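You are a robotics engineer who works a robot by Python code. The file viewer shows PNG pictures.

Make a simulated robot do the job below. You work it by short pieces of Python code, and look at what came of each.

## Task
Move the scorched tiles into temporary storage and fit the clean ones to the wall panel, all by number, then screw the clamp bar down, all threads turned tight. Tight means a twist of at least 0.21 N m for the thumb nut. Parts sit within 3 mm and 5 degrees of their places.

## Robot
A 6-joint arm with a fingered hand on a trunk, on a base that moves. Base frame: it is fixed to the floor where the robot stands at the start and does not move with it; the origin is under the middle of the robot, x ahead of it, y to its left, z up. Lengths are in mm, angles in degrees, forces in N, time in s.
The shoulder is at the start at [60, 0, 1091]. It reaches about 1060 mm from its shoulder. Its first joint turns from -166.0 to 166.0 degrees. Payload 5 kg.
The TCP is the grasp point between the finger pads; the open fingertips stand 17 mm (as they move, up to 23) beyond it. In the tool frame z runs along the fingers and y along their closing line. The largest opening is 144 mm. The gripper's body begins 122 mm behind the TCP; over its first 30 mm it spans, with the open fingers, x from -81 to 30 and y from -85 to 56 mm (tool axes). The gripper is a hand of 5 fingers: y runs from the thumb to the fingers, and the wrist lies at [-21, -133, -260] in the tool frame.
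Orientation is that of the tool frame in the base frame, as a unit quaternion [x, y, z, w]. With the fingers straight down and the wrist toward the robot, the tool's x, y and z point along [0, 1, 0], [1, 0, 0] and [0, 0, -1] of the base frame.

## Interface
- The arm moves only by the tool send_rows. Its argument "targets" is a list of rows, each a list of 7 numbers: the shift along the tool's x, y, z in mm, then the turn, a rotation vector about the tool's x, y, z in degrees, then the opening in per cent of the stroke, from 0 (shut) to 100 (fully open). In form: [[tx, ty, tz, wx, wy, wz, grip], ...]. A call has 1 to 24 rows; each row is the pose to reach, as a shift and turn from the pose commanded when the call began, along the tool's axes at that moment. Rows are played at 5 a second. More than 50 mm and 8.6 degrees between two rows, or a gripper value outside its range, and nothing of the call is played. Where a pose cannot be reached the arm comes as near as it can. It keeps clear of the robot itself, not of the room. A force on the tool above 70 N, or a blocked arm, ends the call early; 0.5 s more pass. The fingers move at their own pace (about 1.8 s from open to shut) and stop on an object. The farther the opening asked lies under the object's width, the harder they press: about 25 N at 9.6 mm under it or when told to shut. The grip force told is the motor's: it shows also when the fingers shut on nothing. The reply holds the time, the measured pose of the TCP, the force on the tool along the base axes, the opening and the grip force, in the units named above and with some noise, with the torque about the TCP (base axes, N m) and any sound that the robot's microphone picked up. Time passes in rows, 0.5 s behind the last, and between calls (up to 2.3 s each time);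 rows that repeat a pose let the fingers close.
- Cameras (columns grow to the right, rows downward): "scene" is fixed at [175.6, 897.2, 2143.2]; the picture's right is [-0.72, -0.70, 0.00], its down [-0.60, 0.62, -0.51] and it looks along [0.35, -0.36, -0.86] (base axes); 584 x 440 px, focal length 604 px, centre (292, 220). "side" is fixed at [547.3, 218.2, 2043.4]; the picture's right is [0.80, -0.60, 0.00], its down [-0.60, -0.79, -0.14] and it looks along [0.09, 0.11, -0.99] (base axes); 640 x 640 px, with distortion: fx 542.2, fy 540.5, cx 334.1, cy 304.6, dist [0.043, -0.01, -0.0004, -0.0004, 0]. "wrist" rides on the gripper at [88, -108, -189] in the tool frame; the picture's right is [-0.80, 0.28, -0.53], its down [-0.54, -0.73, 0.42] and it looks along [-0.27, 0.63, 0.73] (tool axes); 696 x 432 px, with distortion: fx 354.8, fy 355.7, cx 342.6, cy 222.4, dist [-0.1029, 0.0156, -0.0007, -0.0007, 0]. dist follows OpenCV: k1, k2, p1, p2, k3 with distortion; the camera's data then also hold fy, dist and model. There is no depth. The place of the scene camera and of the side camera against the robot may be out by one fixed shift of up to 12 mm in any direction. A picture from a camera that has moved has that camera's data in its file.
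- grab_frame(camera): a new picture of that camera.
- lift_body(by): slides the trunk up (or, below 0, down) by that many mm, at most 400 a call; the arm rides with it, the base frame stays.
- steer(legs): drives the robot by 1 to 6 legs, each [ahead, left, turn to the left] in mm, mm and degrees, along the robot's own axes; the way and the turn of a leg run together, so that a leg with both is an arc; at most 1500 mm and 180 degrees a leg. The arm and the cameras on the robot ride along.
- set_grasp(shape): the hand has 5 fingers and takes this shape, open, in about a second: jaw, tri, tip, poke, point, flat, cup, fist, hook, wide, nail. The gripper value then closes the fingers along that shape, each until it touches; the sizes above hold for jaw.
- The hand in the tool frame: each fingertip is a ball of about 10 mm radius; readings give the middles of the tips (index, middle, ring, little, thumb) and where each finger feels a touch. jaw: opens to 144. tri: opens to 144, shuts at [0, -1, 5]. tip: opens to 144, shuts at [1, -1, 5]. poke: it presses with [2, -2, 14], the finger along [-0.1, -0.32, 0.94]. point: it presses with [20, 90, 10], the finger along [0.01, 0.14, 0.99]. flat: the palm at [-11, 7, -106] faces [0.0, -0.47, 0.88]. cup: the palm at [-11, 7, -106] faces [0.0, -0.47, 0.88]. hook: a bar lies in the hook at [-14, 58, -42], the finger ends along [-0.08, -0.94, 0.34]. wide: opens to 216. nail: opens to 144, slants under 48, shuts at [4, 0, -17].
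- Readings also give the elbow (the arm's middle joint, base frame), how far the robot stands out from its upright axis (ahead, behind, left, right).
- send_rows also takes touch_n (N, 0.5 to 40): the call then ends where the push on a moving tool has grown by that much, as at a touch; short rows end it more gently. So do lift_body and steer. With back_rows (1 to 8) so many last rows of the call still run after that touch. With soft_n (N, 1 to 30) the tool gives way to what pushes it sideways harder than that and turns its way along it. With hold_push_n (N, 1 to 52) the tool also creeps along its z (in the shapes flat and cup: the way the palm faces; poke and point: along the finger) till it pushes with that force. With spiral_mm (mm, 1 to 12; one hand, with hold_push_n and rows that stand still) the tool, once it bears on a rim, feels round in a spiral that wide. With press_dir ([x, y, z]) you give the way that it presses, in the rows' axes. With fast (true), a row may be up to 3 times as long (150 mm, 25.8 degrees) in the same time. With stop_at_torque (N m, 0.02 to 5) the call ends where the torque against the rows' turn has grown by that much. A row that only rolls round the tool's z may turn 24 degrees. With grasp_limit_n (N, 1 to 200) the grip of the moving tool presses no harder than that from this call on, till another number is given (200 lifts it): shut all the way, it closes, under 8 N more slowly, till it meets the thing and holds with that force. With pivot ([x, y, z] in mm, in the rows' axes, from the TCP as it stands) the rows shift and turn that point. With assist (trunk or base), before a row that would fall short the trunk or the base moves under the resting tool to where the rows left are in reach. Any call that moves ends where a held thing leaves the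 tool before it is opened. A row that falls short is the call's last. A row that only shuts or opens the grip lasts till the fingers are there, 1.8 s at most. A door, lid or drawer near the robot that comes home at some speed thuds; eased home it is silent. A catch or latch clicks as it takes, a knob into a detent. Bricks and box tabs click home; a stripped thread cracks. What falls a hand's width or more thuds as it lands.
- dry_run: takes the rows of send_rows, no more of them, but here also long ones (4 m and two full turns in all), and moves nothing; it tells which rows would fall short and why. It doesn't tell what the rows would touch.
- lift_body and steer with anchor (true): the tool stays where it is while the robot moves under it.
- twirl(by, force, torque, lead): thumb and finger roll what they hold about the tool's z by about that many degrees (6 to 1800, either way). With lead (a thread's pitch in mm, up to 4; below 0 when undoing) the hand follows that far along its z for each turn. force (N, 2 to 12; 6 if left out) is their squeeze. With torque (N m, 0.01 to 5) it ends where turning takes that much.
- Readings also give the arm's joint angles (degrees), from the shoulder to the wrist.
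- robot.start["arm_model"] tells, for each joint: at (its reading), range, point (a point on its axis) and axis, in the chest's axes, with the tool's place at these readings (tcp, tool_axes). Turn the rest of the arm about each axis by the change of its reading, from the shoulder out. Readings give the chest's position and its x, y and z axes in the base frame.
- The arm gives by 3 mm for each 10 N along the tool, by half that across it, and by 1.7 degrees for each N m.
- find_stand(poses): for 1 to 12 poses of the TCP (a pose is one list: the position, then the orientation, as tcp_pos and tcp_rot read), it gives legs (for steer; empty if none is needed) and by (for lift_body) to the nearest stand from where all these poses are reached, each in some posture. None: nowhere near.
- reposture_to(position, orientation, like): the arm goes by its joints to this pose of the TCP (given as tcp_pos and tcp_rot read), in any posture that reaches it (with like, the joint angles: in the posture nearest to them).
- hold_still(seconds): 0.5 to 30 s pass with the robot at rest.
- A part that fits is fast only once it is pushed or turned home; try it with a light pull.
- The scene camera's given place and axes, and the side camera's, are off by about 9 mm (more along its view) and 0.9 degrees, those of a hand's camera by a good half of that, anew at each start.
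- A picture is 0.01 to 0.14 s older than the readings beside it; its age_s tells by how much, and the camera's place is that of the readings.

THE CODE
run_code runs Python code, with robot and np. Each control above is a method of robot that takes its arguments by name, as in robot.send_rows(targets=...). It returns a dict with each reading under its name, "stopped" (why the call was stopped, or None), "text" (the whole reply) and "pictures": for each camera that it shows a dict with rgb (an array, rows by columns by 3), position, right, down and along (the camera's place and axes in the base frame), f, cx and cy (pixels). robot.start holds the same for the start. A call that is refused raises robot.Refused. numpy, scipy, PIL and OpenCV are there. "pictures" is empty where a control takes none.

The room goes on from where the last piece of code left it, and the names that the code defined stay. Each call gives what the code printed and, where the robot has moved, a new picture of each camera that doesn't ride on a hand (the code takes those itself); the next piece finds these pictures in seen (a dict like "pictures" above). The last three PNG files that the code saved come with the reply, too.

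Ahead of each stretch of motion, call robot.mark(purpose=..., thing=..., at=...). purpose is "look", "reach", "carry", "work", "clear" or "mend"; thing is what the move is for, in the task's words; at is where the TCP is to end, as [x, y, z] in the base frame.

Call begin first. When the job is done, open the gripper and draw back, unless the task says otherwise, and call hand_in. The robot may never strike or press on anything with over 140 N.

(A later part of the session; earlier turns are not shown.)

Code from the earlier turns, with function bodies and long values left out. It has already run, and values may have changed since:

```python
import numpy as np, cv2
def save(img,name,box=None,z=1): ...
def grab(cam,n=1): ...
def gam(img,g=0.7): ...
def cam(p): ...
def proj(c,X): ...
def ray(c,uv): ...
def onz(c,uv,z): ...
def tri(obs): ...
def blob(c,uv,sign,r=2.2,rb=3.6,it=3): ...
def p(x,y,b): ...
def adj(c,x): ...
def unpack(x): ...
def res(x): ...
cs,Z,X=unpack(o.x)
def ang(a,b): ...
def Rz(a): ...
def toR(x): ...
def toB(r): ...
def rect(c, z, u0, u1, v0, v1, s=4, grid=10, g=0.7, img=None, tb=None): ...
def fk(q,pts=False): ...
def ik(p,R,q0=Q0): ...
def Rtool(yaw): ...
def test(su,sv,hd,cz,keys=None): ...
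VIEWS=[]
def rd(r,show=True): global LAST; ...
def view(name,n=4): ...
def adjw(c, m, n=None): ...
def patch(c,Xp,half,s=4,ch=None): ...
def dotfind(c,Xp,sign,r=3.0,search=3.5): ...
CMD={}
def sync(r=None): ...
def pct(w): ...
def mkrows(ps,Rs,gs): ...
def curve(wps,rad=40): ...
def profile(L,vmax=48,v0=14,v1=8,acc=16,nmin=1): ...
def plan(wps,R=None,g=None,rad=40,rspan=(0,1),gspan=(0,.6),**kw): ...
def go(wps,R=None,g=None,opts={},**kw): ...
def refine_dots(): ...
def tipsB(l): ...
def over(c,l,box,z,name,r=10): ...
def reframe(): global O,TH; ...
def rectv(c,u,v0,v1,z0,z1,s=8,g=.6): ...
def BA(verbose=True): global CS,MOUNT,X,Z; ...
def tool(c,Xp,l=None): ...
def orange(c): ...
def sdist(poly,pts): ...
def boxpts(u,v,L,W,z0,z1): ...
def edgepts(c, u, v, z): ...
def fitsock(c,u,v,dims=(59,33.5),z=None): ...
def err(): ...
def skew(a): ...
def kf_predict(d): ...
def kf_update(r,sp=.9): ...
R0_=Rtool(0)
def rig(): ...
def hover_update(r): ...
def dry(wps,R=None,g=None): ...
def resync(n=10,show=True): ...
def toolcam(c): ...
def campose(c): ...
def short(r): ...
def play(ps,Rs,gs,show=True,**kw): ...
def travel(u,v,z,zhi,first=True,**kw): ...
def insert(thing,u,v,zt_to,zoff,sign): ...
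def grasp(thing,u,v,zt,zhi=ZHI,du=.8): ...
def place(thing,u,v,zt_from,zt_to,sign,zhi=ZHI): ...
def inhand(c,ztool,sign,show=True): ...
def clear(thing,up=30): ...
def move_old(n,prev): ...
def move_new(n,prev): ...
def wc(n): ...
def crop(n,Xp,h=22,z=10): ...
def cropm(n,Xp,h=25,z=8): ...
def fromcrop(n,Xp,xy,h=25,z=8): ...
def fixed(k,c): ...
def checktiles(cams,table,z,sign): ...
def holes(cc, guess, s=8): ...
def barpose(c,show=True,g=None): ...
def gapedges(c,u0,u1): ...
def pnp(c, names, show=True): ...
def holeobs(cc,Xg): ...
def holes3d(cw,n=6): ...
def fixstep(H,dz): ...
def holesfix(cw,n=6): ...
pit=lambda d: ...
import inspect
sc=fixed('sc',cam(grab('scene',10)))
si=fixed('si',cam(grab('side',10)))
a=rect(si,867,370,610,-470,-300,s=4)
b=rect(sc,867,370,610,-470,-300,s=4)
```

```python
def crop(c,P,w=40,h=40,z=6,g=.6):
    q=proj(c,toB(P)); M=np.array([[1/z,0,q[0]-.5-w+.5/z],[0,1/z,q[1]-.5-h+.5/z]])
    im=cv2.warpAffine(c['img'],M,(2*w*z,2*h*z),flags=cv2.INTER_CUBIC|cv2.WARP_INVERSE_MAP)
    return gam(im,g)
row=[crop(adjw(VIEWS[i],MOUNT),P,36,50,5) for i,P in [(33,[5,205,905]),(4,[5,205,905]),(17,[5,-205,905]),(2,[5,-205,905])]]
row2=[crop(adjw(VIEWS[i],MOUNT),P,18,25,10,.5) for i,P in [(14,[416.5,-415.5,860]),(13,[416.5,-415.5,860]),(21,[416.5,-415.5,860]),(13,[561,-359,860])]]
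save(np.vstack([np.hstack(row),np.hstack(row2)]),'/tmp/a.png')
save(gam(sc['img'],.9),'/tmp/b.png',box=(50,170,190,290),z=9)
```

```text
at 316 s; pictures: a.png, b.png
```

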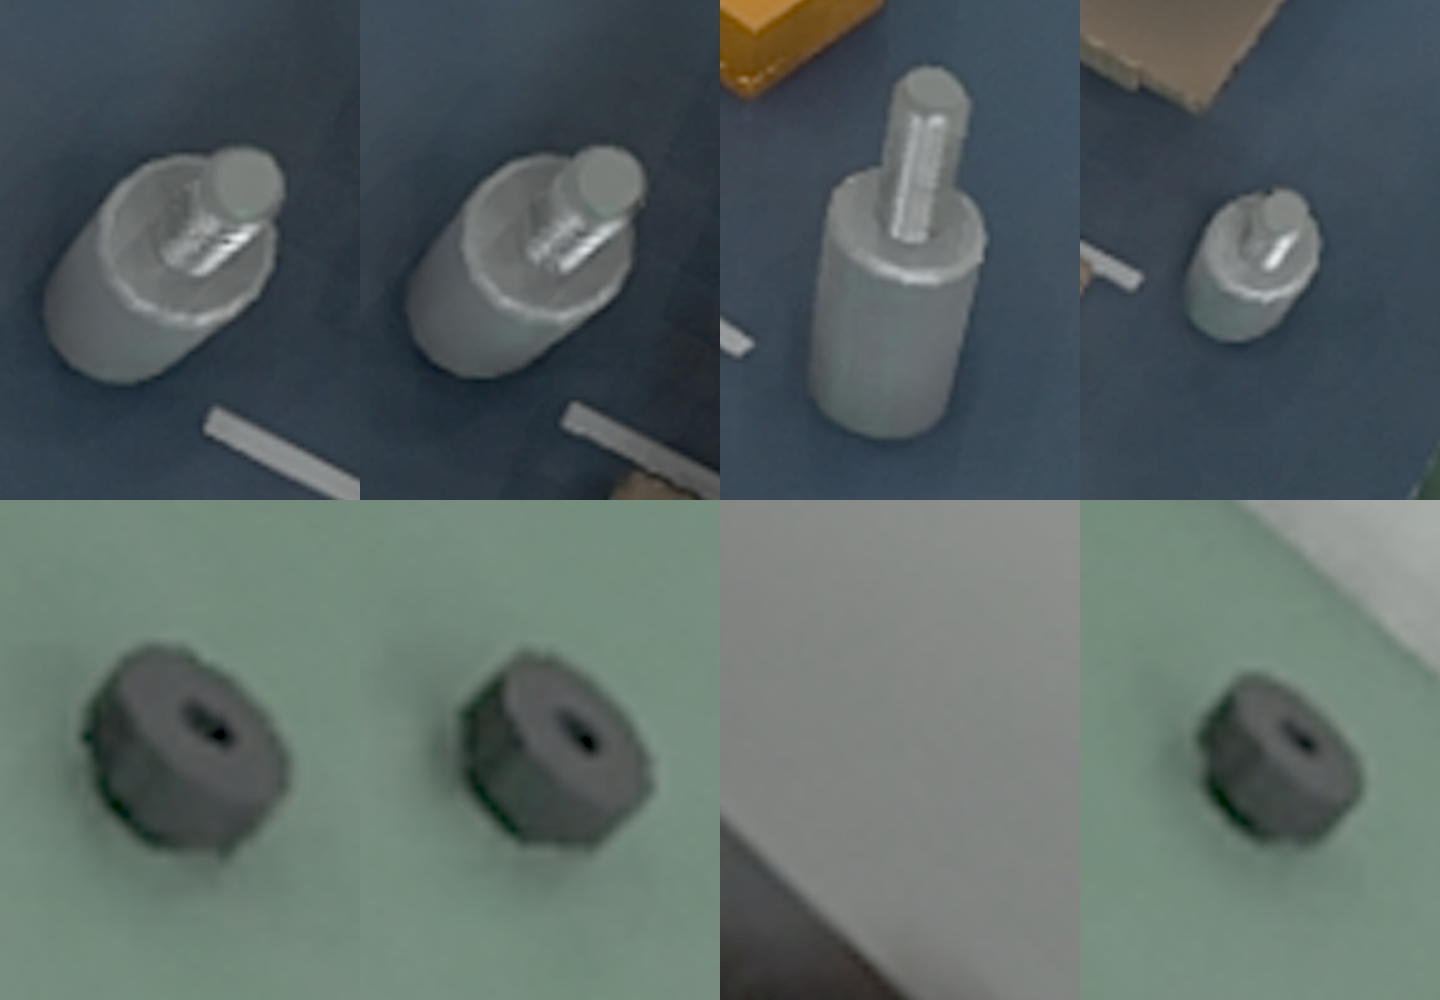

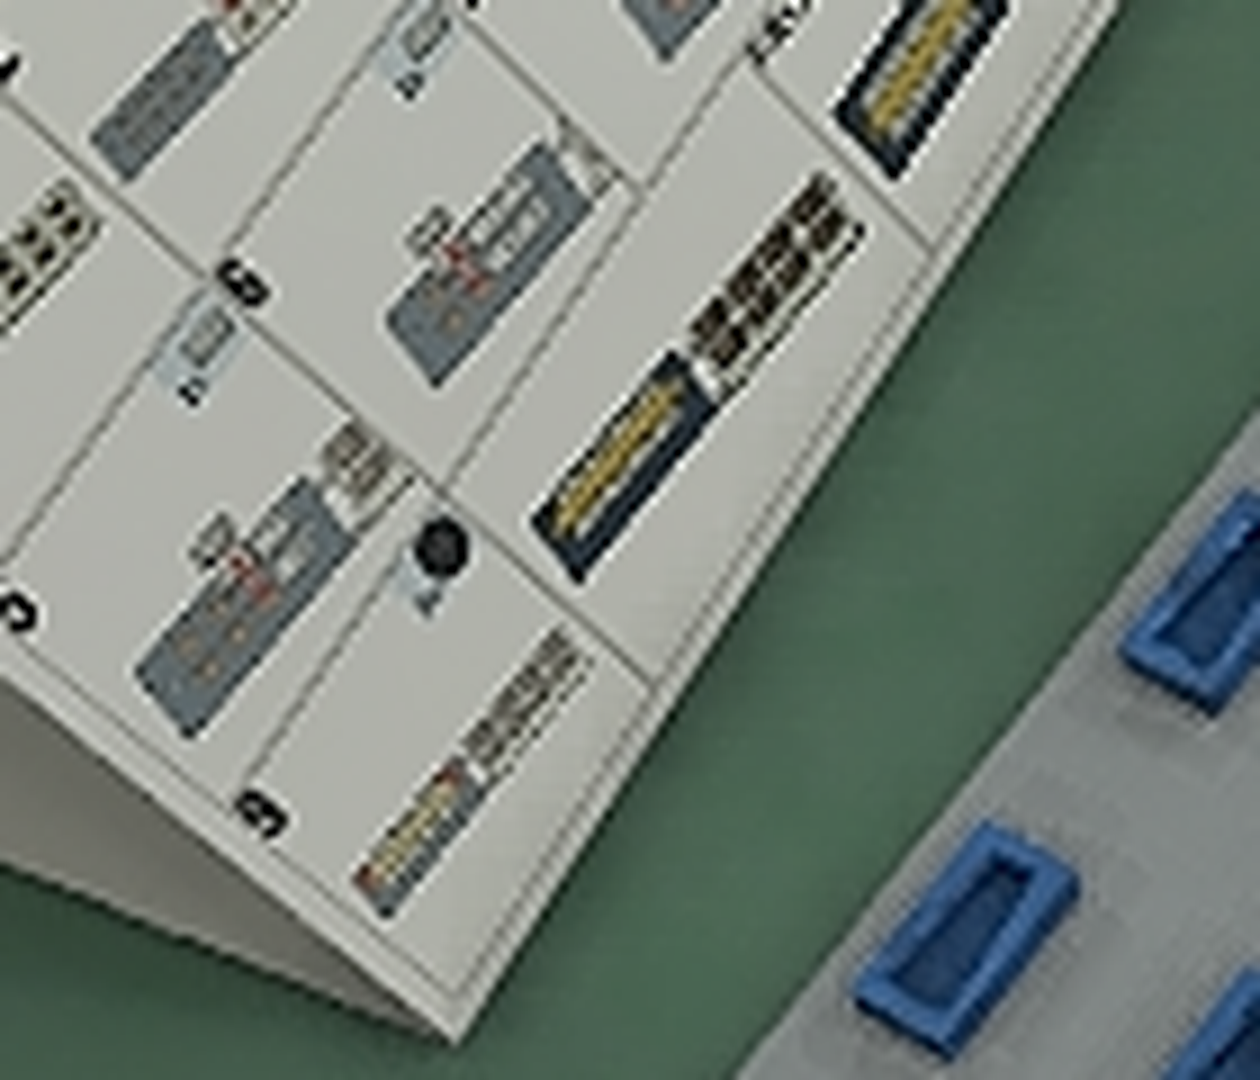

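```python
N1=np.array([416.5,-415.5]); N2=np.array([561.2,-359.3])
robot.mark(purpose='reach',thing='thumb nut',at=[float(x) for x in toB([*N1,867.5])])
r=robot.set_grasp(shape='tip'); rd(r); CMD['g']=100
print(r['fingertips'])
resync(14)
w=[toB([380,-379,935]),toB([N1[0]+1,N1[1]-.5,892])]
ps,Rs,gs=plan(w,R0_,pct(44),rad=[(120,45)],v0=16,v1=6,acc=15,vmax=49.5)
print(len(ps),np.round([toR(x) for x in ps]))
dr=robot.dry_run(targets=mkrows(ps,Rs,gs)[:24]); print(dr['text'])
```

```text
t 316.7 stop None rig [  5.57  -0.91 964.1 ] rot [ 0.18  0.14 -0.13] F [ 1.48  0.15 -0.4 ] M [ 0.01 -0.    0.02] w 130.8 gf 0.1
[[1.1, 80.6, 4.0], [-12.2, -5.1, -64.3], [-36.0, -10.1, -79.2], [-50.7, -11.7, -88.1], [0.2, -81.7, 2.6]]
   cmd [  6.59   0.7  964.88] rot [ 0.04 -0.08 -0.03] was off [-0.04 -0.53  0.38] meas-cmd [-1.02 -1.6  -0.78] rms 0.83 70
16 [[  17.  -10.  964.]
 [  38.  -31.  962.]
 [  68.  -62.  960.]
 [ 100.  -95.  957.]
 [ 133. -128.  955.]
 [ 166. -161.  952.]
 [ 198. -194.  950.]
 [ 231. -227.  947.]
 [ 263. -260.  944.]
 [ 296. -294.  942.]
 [ 329. -327.  938.]
 [ 361. -359.  931.]
 [ 388. -386.  920.]
 [ 405. -404.  906.]
 [ 414. -413.  896.]
 [ 417. -416.  892.]]
every row is in reach
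fingertips at the last pose, as now bent (base frame): [[1153.0, 269.0, 887.0], [1072.0, 235.0, 959.0], [1073.0, 212.0, 971.0], [1075.0, 197.0, 980.0], [993.0, 229.0, 889.0]]
at 318 s; pictures: scene, side
```

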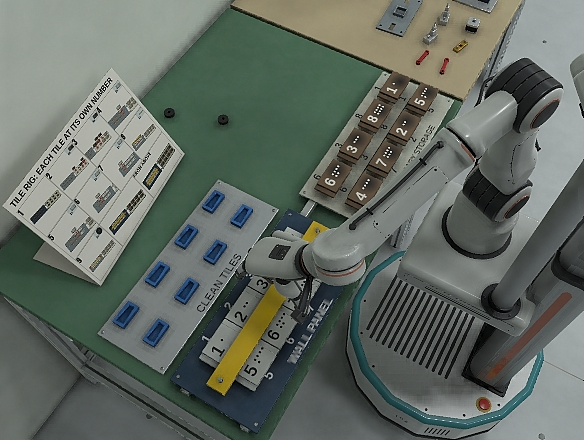

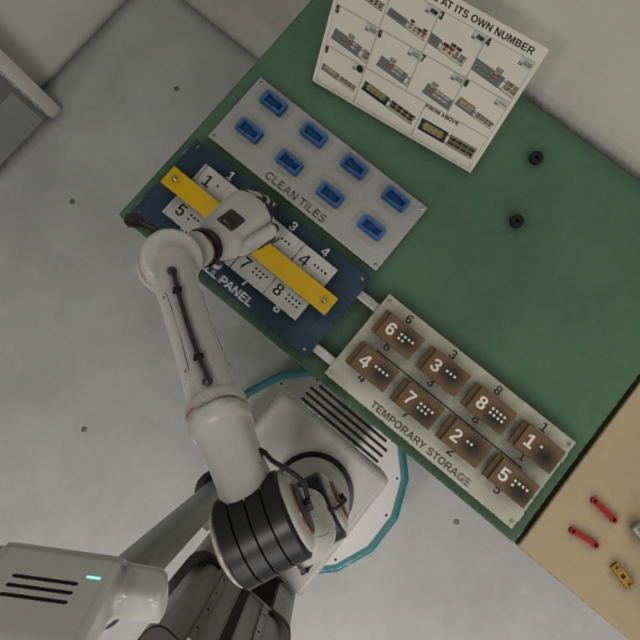

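```python
r=go(w,R0_,pct(44),rad=[(120,45)],v0=16,v1=6,acc=15,vmax=49.5)
print(r['fingertips'], r['joint angles'])
c=view('n1',8); cw=adjw(c,MOUNT)
save(gam(c['img'],.7),'/tmp/a.png',z=2)
save(crop(cw,[*N1,862],60,60,8,.5),'/tmp/b.png')
```

```text
t 324.5 stop None rig [ 417.9 -414.   891.7] rot [ 0.18  0.14 -0.13] F [0.24 0.15 0.  ] M [-0.01  0.    0.02] w 45.8 gf 0.0
      meas-cmd [ 0.4  2.  -0.3]
[[0.5, 32.6, 5.0], [-12.2, -4.4, -66.9], [-35.7, -10.5, -77.3], [-50.7, -11.7, -88.1], [0.5, -33.7, 3.3]] [-0.3, 32.1, 0.0, 87.0, -7.3, 27.8, -6.5]
at 325 s; pictures: scene, side, a.png, b.png
```

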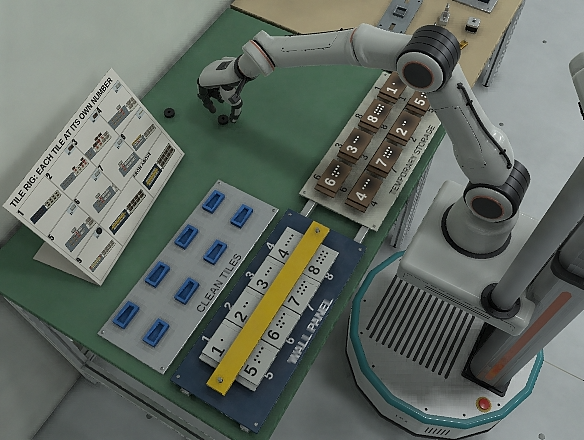

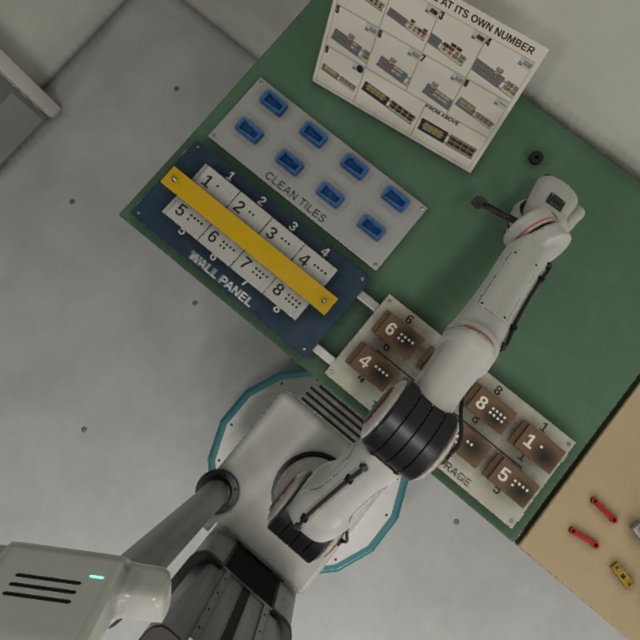

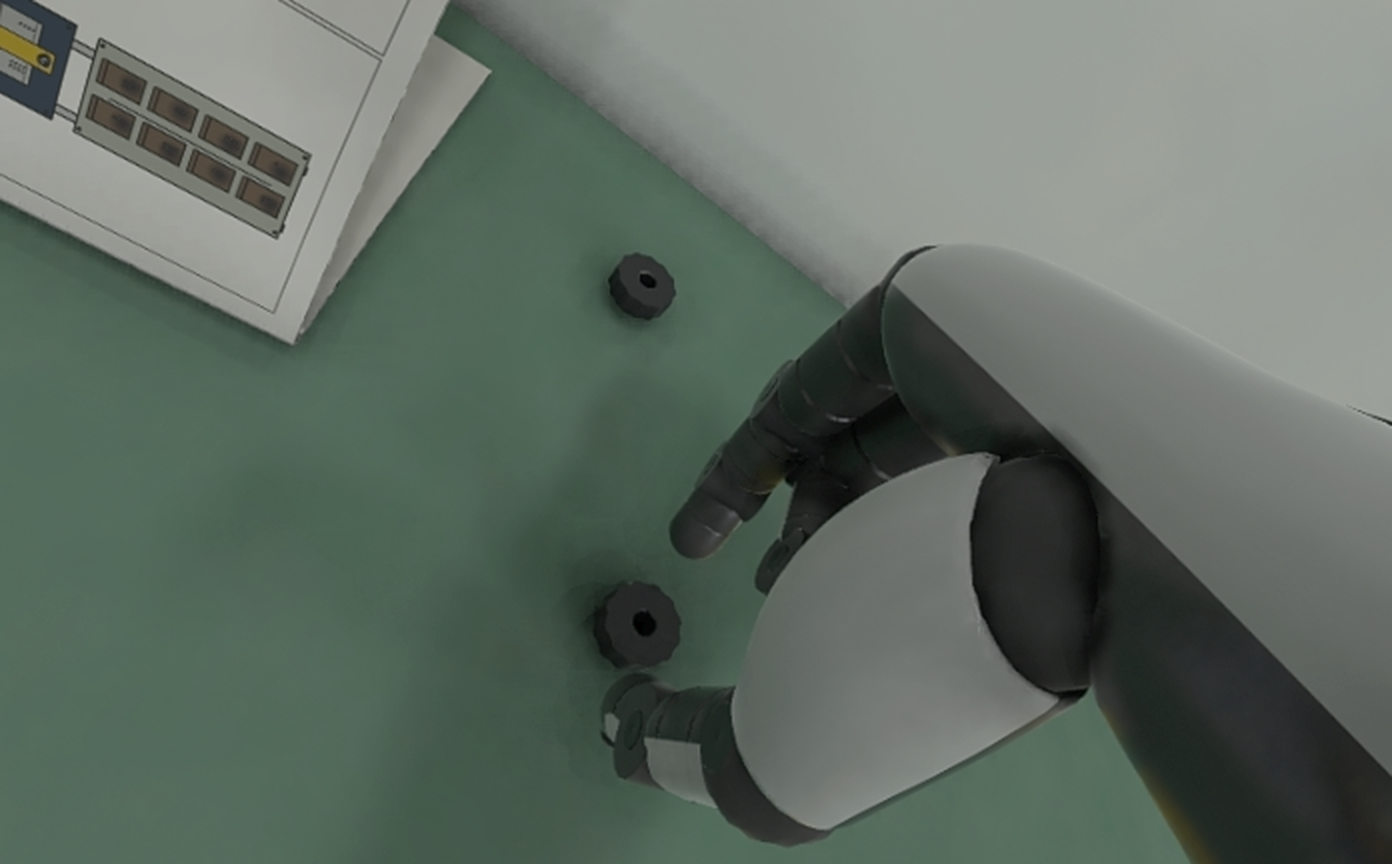

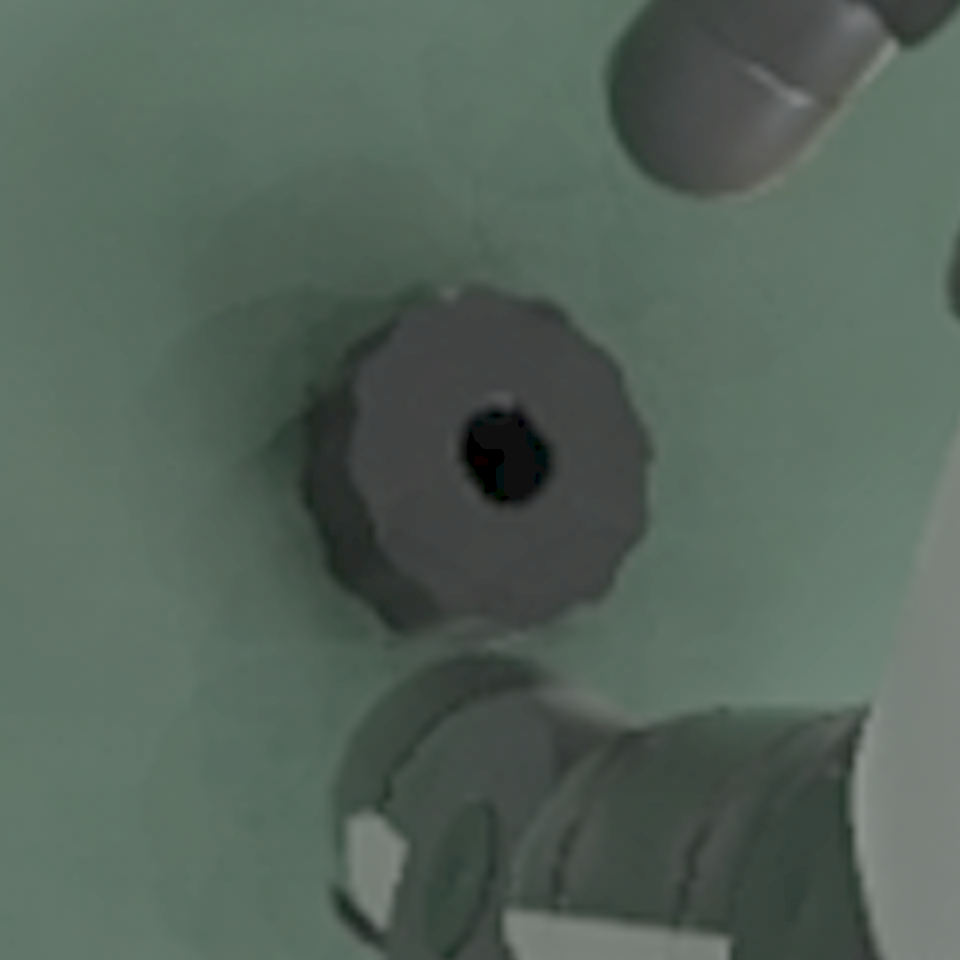

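```python
def holefit(c,q0,rad=9,thr=None,show=None):
    z=8; w=rad
    M=np.array([[1/z,0,q0[0]-.5-w+.5/z],[0,1/z,q0[1]-.5-w+.5/z]])
    im=cv2.warpAffine(c['img'].astype(np.float32).mean(2),M,(2*w*z,2*w*z),flags=cv2.INTER_CUBIC|cv2.WARP_INVERSE_MAP)
    bg=np.median(np.r_[im[0],im[-1],im[:,0],im[:,-1]]); lo=np.percentile(im,5); t=(bg+lo)/2 if thr is None else thr
    m=(im<t).astype(np.uint8); cs,_=cv2.findContours(m,cv2.RETR_EXTERNAL,cv2.CHAIN_APPROX_NONE); cn=max(cs,key=cv2.contourArea)[:,0].astype(float)
    pts=(cn+.5)/z+np.array(q0)-w
    return pts
def circ(P):
    A=np.c_[2*P[:,:2],np.ones(len(P))]; s=np.linalg.lstsq(A,(P[:,:2]**2).sum(1),rcond=None)[0]; return s[:2],2*np.sqrt(s[2]+s[0]**2+s[1]**2)
q0=np.array([645/2,624/2]); pts=holefit(cw,q0)
ct=toolcam(c)
for z in(866,867,868):
    P=np.array([toR(x) for x in onz(cw,pts,z)]); print('rig',z,circ(P))
for z in(24,25,26):
    P=onz(ct,pts,z); print('tool',z,circ(P))
qh=np.array(cv2.fitEllipse(pts.astype(np.float32))[0]); print(qh)
sc=fixed('sc',cam(grab('scene',12)))
print(tri([(cw,qh),(si,proj(si,toB([416.8,-415.5,867])))]))
save(np.hstack([rect(cw,867,390,445,-445,-390,s=12,g=.5),rect(sc,867,390,445,-445,-390,s=12,g=.5)]),'/tmp/a.png')
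```

```text
rig 866 (array([ 417.78, -415.45]), np.float64(8.853806649138766))
rig 867 (array([ 417.31, -415.04]), np.float64(8.812202535159601))
rig 868 (array([ 416.83, -414.64]), np.float64(8.770598421213059))
tool 24 (array([-0.61, -0.8 ]), np.float64(8.821671473181759))
tool 25 (array([-1.02, -0.32]), np.float64(8.863448167078745))
tool 26 (array([-1.43,  0.16]), np.float64(8.90522486097573))
[322.25 311.96]
(array([1074.12,  248.8 ,  865.49]), [array([-0.1,  0.3]), array([ 0.1, -0.1])])
at 325 s; pictures: a.png
```

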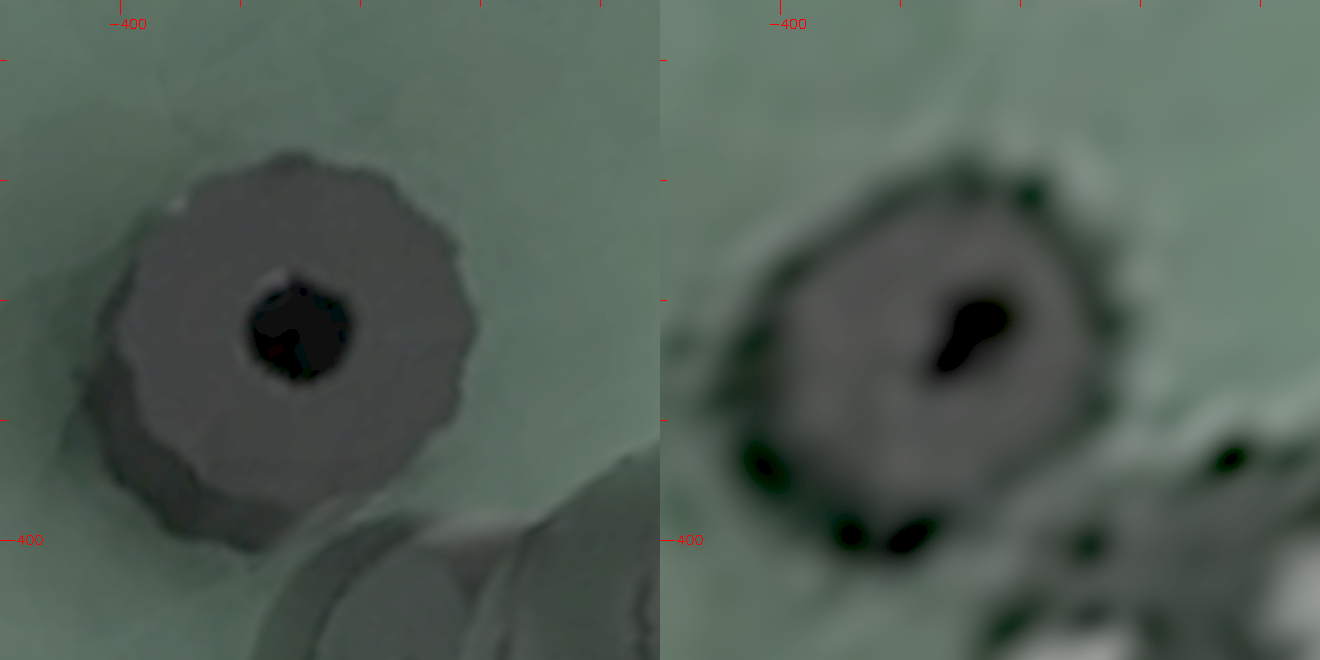

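```python
a=rig(); print(a)
tg=np.array([a[0]+.6,a[1]-1.5,866.9])
r=go([toB(tg)],R0_,pct(40),v0=8,v1=2.5,acc=6,vmax=12,opts=dict(touch_n=4))
print(r['fingertips'],r.get('touch'),[k for k in r])
fz=r['contact_force'][2]
if not r['stopped'] or abs(rig()[2]-867)<2:
    p0=CMD['p'].copy()
    r=play([p0]*2,[R0_]*2,[pct(14)]*2,grasp_limit_n=12)
    print(r['text'])
c=view('n1g',8); cw=adjw(c,MOUNT)
save(crop(cw,[*N1,862],60,60,8,.5),'/tmp/b.png')
```

```text
[ 417.5 -416.   892. ]
t 325.9 stop None rig [ 418.44 -416.81  866.1 ] rot [ 0.16 -0.02  0.12] F [0.29 1.16 3.7 ] M [ 0.03 -0.13  0.02] w 40.8 gf 0.1
      meas-cmd [ 0.34  0.69 -0.8 ]
[[0.3, 30.4, 4.8], [-11.2, -5.7, -67.9], [-35.7, -10.5, -77.3], [-52.2, -11.7, -87.0], [0.4, -30.9, 4.5]] [[4.3, 31.9, 17.4], None, None, None, None] ['stopped', 'text', 'clock', 'tcp_pos', 'tcp_rot', 'contact_force', 'torque', 'grip_width', 'grip_force', 'shape', 'fingertips', 'touch', 'joint angles', 'elbow', "joints allow a turn about the tool's z of", 'trunk travel left (down, up)', 'robot x, y, heading', 'stands out', 'chest position', 'chest axes', 'pictures']
t 326.8 stop None rig [ 418.22 -418.1   867.3 ] rot [ 0.07 -0.09  0.03] F [1.14 0.85 3.2 ] M [ 0.02 -0.08  0.  ] w 28.0 gf 12.3
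      meas-cmd [ 0.12 -0.6   0.4 ]
clock: 326.8
tcp_pos: [1075.2, 246.5, 867.3]
tcp_rot: [0.616, 0.788, 0.001, 0.0]
contact_force: [0.9, 1.1, 3.2]
mean force: [0.74, 0.31, 2.89]
torque: [0.04, -0.07, 0.0]
grip_width: 28.0
grip_force: 12.3
shape: tip
fingertips: [[1.2, 23.4, 4.7], [-12.3, -5.9, -71.3], [-35.0, -10.0, -82.3], [-50.9, -12.5, -91.1], [-0.7, -22.8, 2.6]]
touch: [[1.1, 16.3, 7.6], -, -, -, [-0.7, -13.9, 3.9]]
joint angles: [-0.1, 33.6, 0.0, 88.2, -6.0, 24.3, -6.0]
elbow: [593.7, 103.4, 1307.9]
joints allow a turn about the tool's z of: [0.0, 0.0]
trunk travel left (down, up): [-448.0, 142.0]
robot x, y, heading: [312.2, 31.0, 13.9]
stands out: [854.0, 319.0, 319.0, 319.0]
chest position: [312.5, 34.1, 1038.1]
chest axes: [[0.9704, 0.2416, -0.0014], [-0.2416, 0.9704, -0.0004], [0.0013, 0.0007, 1.0]]
at 327 s; pictures: scene, side, b.png
```

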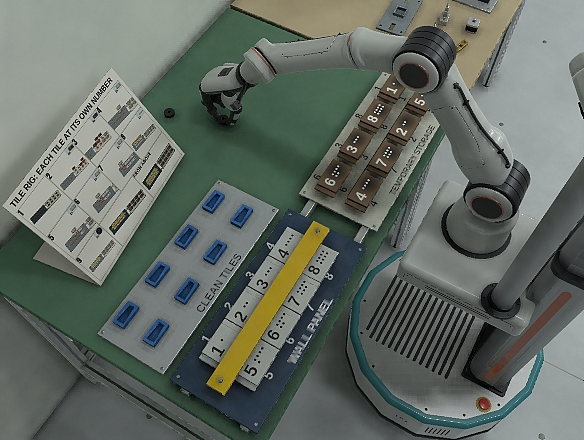

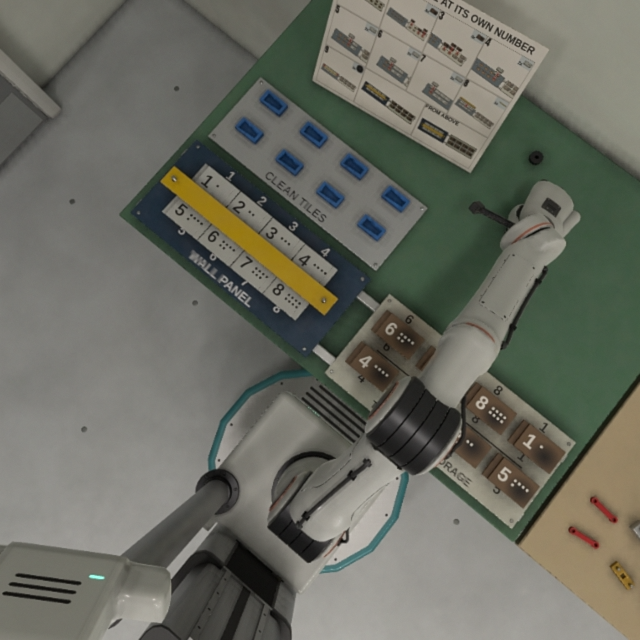

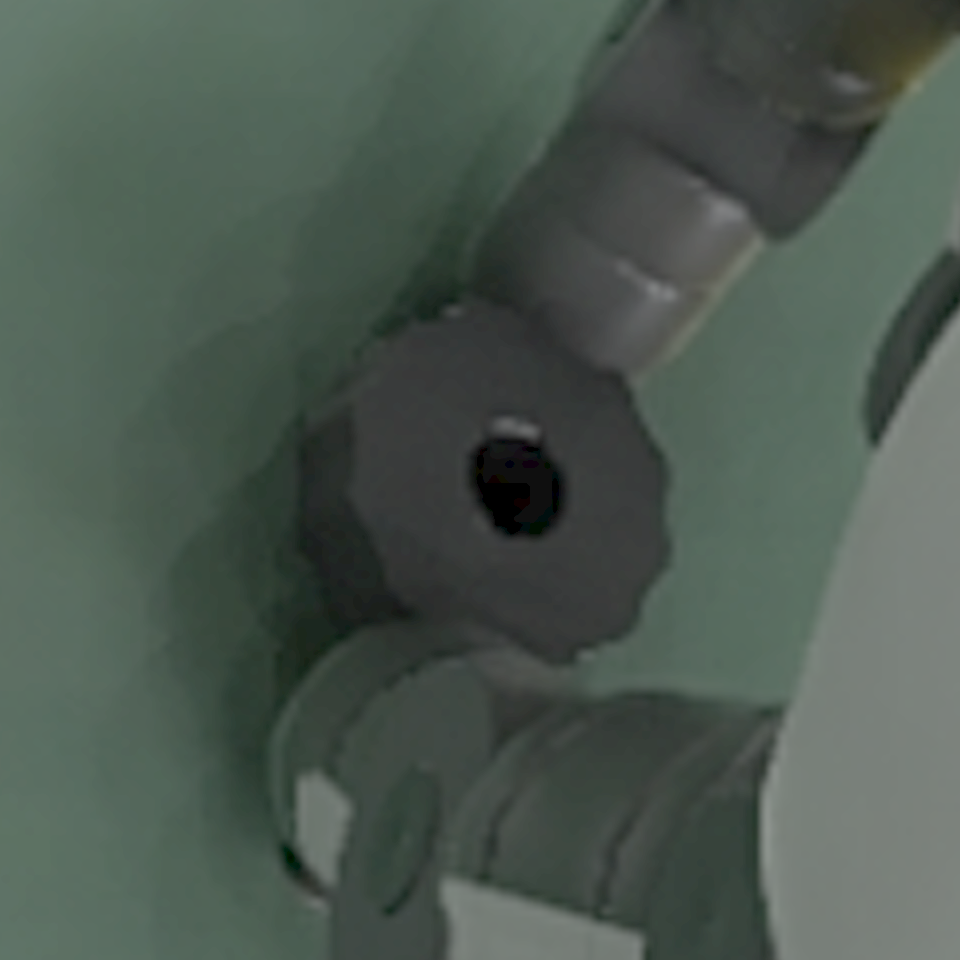

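```python
def avg(n=20):
    T=[];F=[];P=[];Fo=[];M=[]
    for i in range(n):
        r=robot.grab_frame(camera='wrist')
        if 'touch' in r and r['touch']: T.append([t if t is not None else [np.nan]*3 for t in (r['touch'][0],r['touch'][4])])
        if 'fingertips' in r: F.append([r['fingertips'][0],r['fingertips'][4]])
        if 'tcp_pos' in r: P.append(toR(r['tcp_pos']))
    return r,T,F,P
r,T,F,P=avg(6); print([k for k in r]); print(T,F,P)
q0=proj(cw,toB([417.3,-415,867])); pts=holefit(cw,q0,rad=10); ct=toolcam(c)
for z in(0,1,2,3,4): print(z,circ(onz(ct,pts,z)))
print(ct['C'],ct['R'])
def rectT(ct,z,w=30,s=12,g=.5):
    xs=w-(np.arange(2*w*s)+.5)/s; Xg,Yg=np.meshgrid(xs,xs)
    m=(proj(ct,np.stack([Xg,Yg,np.full_like(Xg,z)],-1))-.5).astype(np.float32)
    im=gam(cv2.remap(ct['img'],m[...,0],m[...,1],cv2.INTER_CUBIC),g).copy()
    for k in range(-w,w+1,5):
        x=int((w-k)*s); L=16 if k%10==0 else 8
        cv2.line(im,(x,0),(x,L),(255,0,0),1); cv2.line(im,(0,x),(L,x),(255,0,0),1)
    cv2.drawMarker(im,(w*s,w*s),(255,0,0),0,10,1)
    return im
save(np.hstack([rectT(ct,1),rectT(toolcam(VIEWS[-2]),26)]),'/tmp/a.png')
```

```text
['stopped', 'text', 'taken', 'pictures']
[] [] []
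0 (array([ 2.37, -1.69]), np.float64(8.487021424057438))
1 (array([ 1.92, -1.16]), np.float64(8.532367158625815))
2 (array([ 1.47, -0.62]), np.float64(8.577712893194189))
3 (array([ 1.03, -0.08]), np.float64(8.623058627762568))
4 (array([0.58, 0.45]), np.float64(8.668404362330943))
[  85.83 -102.22 -187.16] [[-0.8   0.29 -0.53]
 [-0.54 -0.73  0.42]
 [-0.27  0.62  0.74]]
at 327 s; pictures: a.png
```

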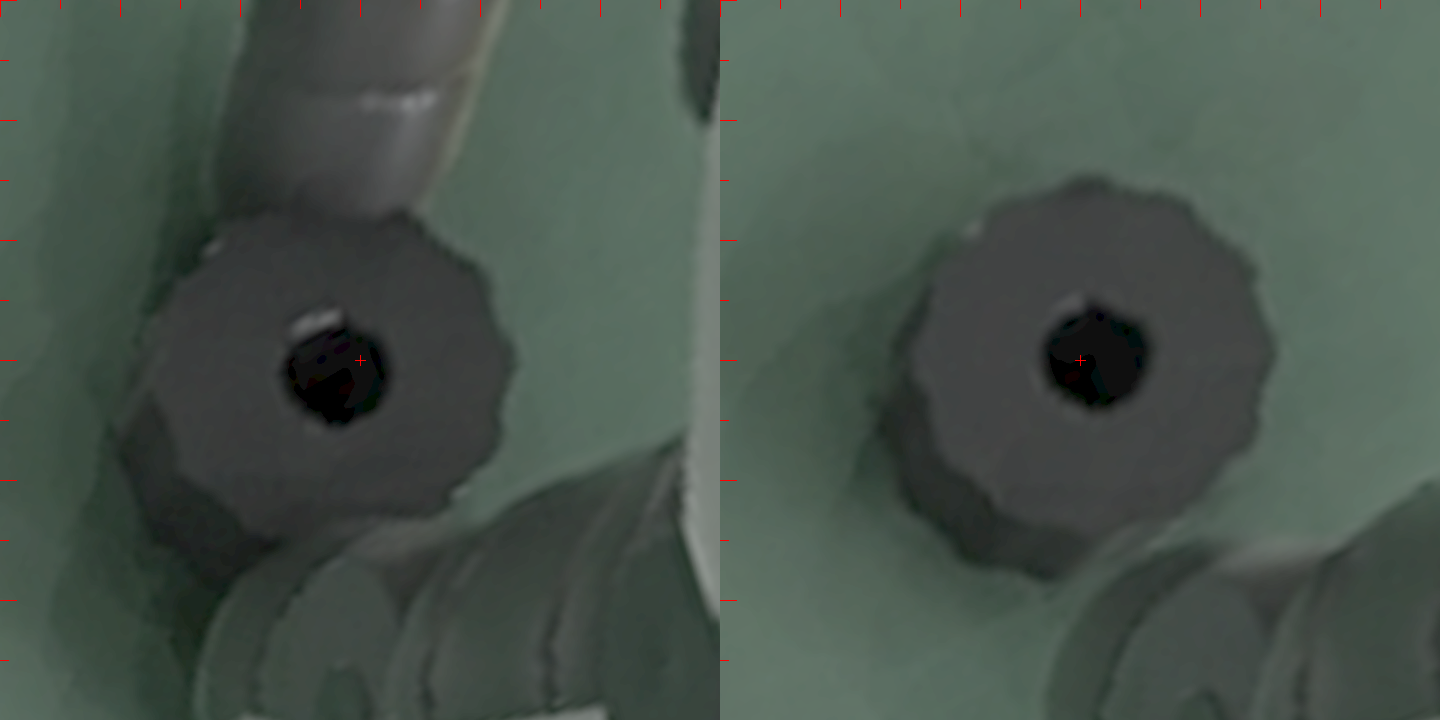

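```python
SL=np.array([5.,205.]); SR=np.array([5.,-205.])
robot.mark(purpose='carry',thing='thumb nut',at=[float(x) for x in toB([*SL,948])])
a=rig()
r=go([toB(a+[0,0,10]),toB(a+[-4,5,30])],R0_,rad=5,v0=4,v1=8,acc=4,vmax=14)
print(r['fingertips'][0],r['fingertips'][4],r['touch'])
c=view('n1l',8); ct=toolcam(c)
pts=holefit(ct,proj(ct,[1.9,-1.2,1]),rad=10)
for z in(0,1,2,3,4): print(z,circ(onz(ct,pts,z)))
save(np.hstack([rectT(ct,1),rectT(toolcam(VIEWS[-2]),1)]),'/tmp/a.png')
sc=fixed('sc',cam(grab('scene',12)))
save(crop(sc,rig()+[0,0,-5],20,20,20,.6),'/tmp/b.png')
```

```text
t 328.1 stop None rig [ 416.34 -411.97  895.6 ] rot [0.09 0.07 0.12] F [ 0.05 -0.63 -0.2 ] M [0.05 0.03 0.  ] w 26.7 gf 12.2
      meas-cmd [ 2.24  0.53 -1.3 ]
[1.2, 23.4, 4.7] [0.0, -21.9, 3.5] [[1.1, 15.2, 5.3], None, None, None, [0.4, -14.0, 3.9]]
0 (array([ 2.3 , -1.89]), np.float64(8.79211231316649))
1 (array([ 1.85, -1.35]), np.float64(8.839088133224873))
2 (array([ 1.4 , -0.81]), np.float64(8.886063953283267))
3 (array([ 0.96, -0.28]), np.float64(8.933039773341653))
4 (array([0.51, 0.26]), np.float64(8.980015593400042))
at 328 s; pictures: scene, side, a.png, b.png
```

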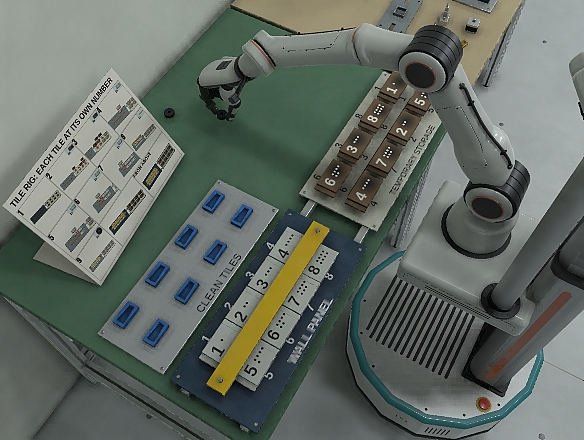

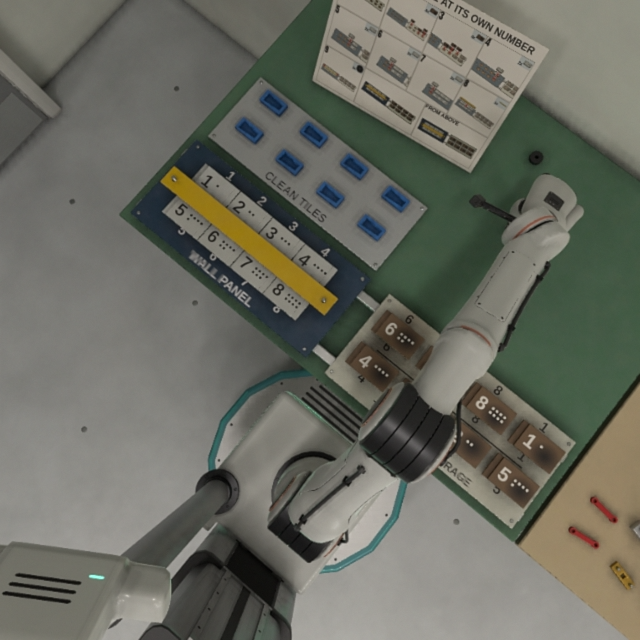

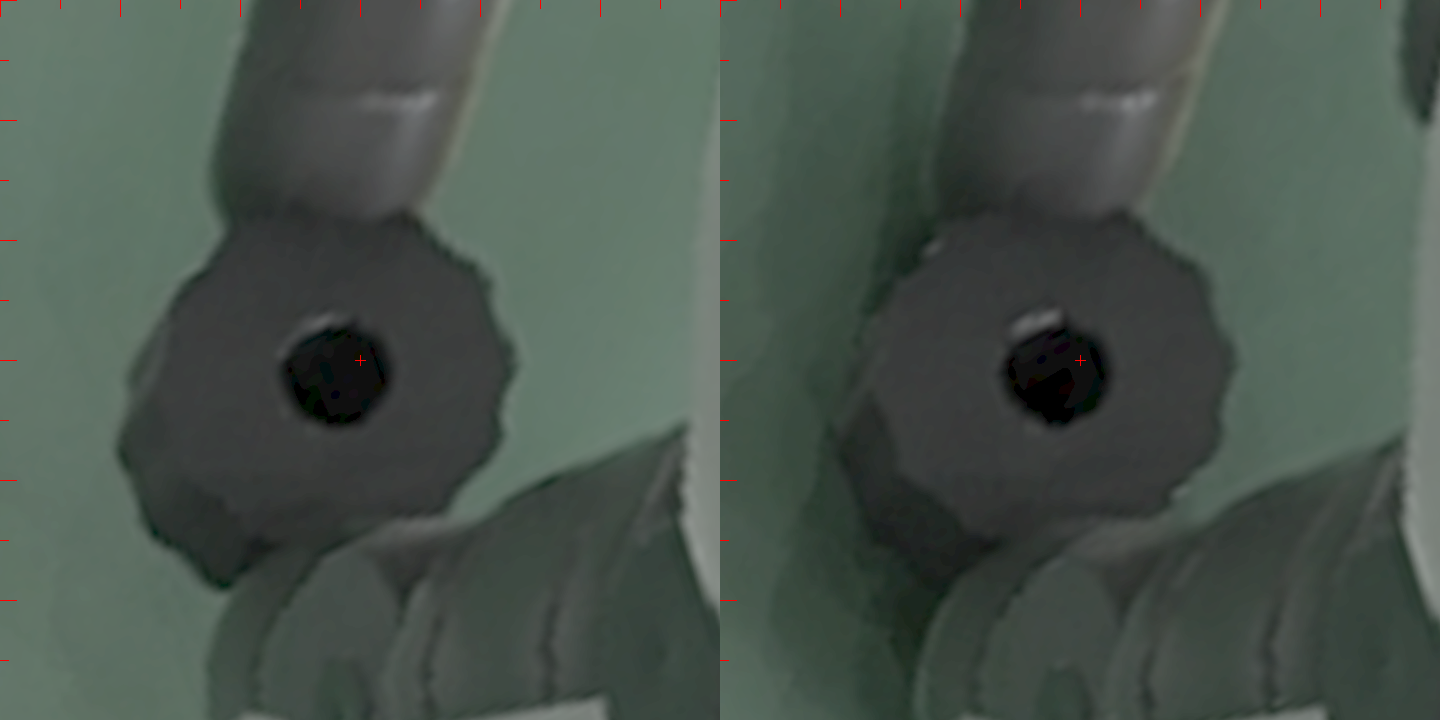

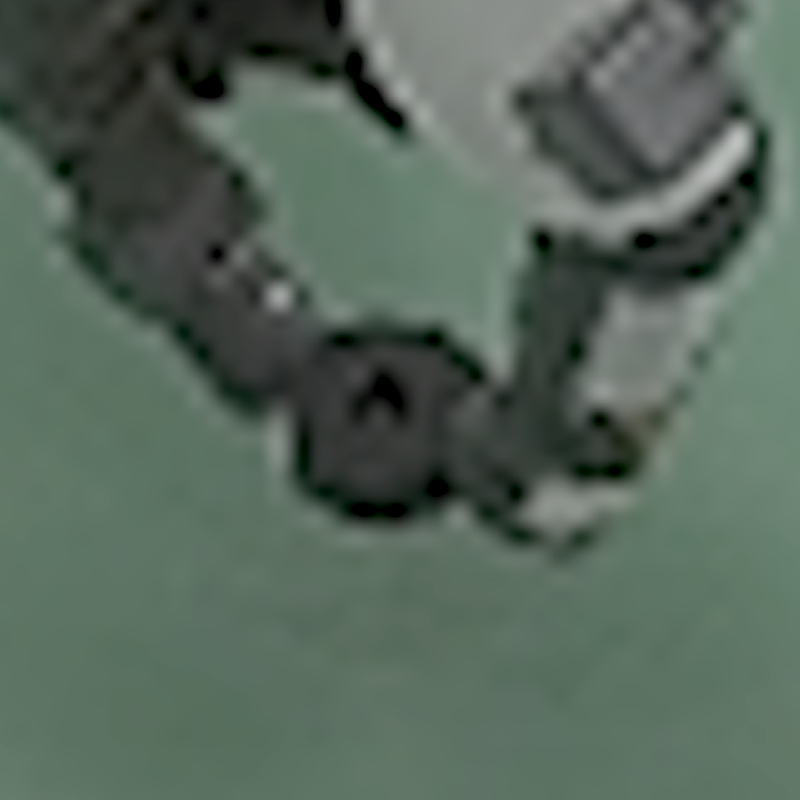

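```python
robot.mark(purpose='carry',thing='thumb nut',at=[float(x) for x in toB([*SR,948])])
a=rig()
w=[toB([360,-388,968]),toB([40,-232,968]),toB([11,-220,962])]
ps,Rs,gs=plan(w,R0_,rad=[(70,120),(60,25)],v0=14,v1=5,acc=13,vmax=48)
dr=robot.dry_run(targets=mkrows(ps,Rs,gs)[:24]); print(len(ps),dr['text'])
d2=dry([toB([5,-205,950]),toB([5,-205,934]),toB([5,-205,936]),toB([5,-205,936])],[R0_,R0_,Rtool(-30),Rtool(-60)]); print(d2['text'])
d2=dry([toB([5,-205,950]),toB([5,-205,936]),toB([5,-205,936])],[R0_,Rtool(10),Rtool(20)]); print(d2['text'])
```

```text
14 every row is in reach
fingertips at the last pose, as now bent (base frame): [[654.0, 348.0, 957.0], [632.0, 329.0, 1046.0], [634.0, 305.0, 1055.0], [637.0, 289.0, 1062.0], [611.0, 336.0, 958.0]]
every row is in reach
fingertips at the last pose, as now bent (base frame): [[639.0, 338.0, 931.0], [612.0, 348.0, 1020.0], [592.0, 334.0, 1029.0], [580.0, 324.0, 1036.0], [608.0, 370.0, 932.0]]
every row is in reach
fingertips at the last pose, as now bent (base frame): [[641.0, 368.0, 931.0], [627.0, 343.0, 1020.0], [637.0, 321.0, 1029.0], [645.0, 307.0, 1036.0], [605.0, 342.0, 932.0]]
at 328 s; pictures: scene, side
```

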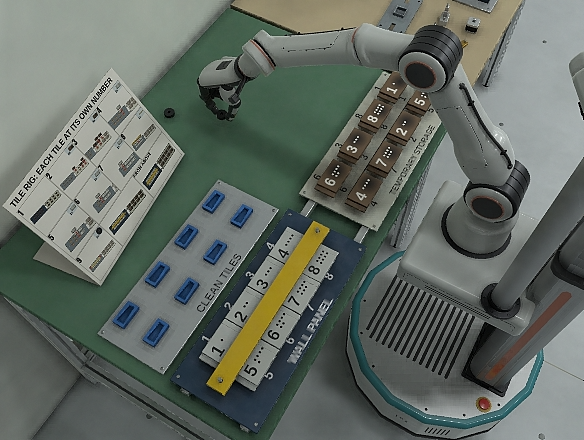

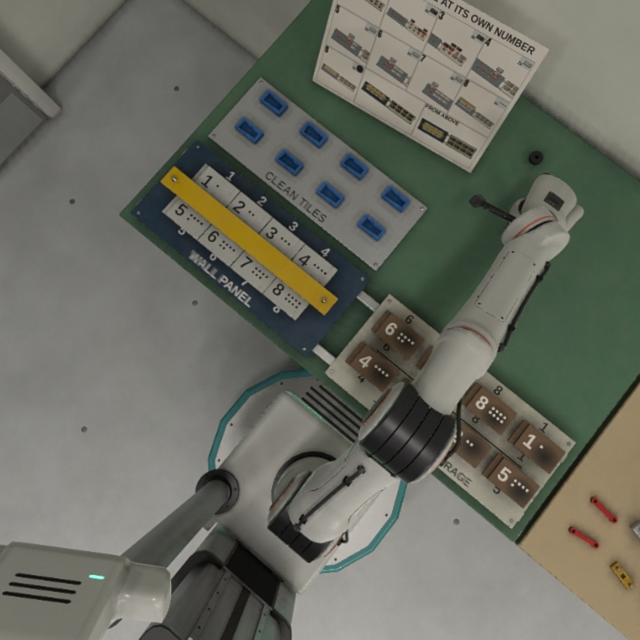

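```python
r=go(w,R0_,rad=[(70,120),(60,25)],v0=14,v1=5,acc=13,vmax=48)
print(r['fingertips'][0],r['fingertips'][4],r['touch'],r['joint angles'],r["joints allow a turn about the tool's z of"])
c=view('n1h',10); ct=toolcam(c); cw=adjw(c,MOUNT)
pts=holefit(ct,proj(ct,[1.9,-1.2,1]),rad=10)
for z in(0,1,2): print(z,circ(onz(ct,pts,z)))
save(np.hstack([rectT(ct,1,40,9),rectT(ct,31,40,9)]),'/tmp/a.png')
sc=fixed('sc',cam(grab('scene',16))); si=fixed('si',cam(grab('side',16)))
save(np.hstack([crop(sc,rig()+[0,0,-15],20,20,18,.6),crop(si,rig()+[0,0,-15],20,20,18,.6)]),'/tmp/b.png')
```

```text
t 331.9 stop None rig [  11.47 -219.57  962.  ] rot [0.09 0.07 0.12] F [ 0.32 -0.39 -0.3 ] M [-0.01 -0.01  0.  ] w 26.6 gf 11.6
      meas-cmd [0.47 0.43 0.  ]
[0.0, 22.8, 5.3] [0.0, -21.9, 3.5] [[1.4, 15.3, 4.6], None, None, None, [0.1, -14.7, 3.8]] [-45.8, -23.3, 0.0, 141.1, -52.7, 48.7, 58.7] [190.0, -20.0]
0 (array([ 2.51, -1.78]), np.float64(8.874385158447357))
1 (array([ 2.07, -1.24]), np.float64(8.921800558237893))
2 (array([ 1.62, -0.71]), np.float64(8.969215958028421))
at 332 s; pictures: scene, side, a.png, b.png
```

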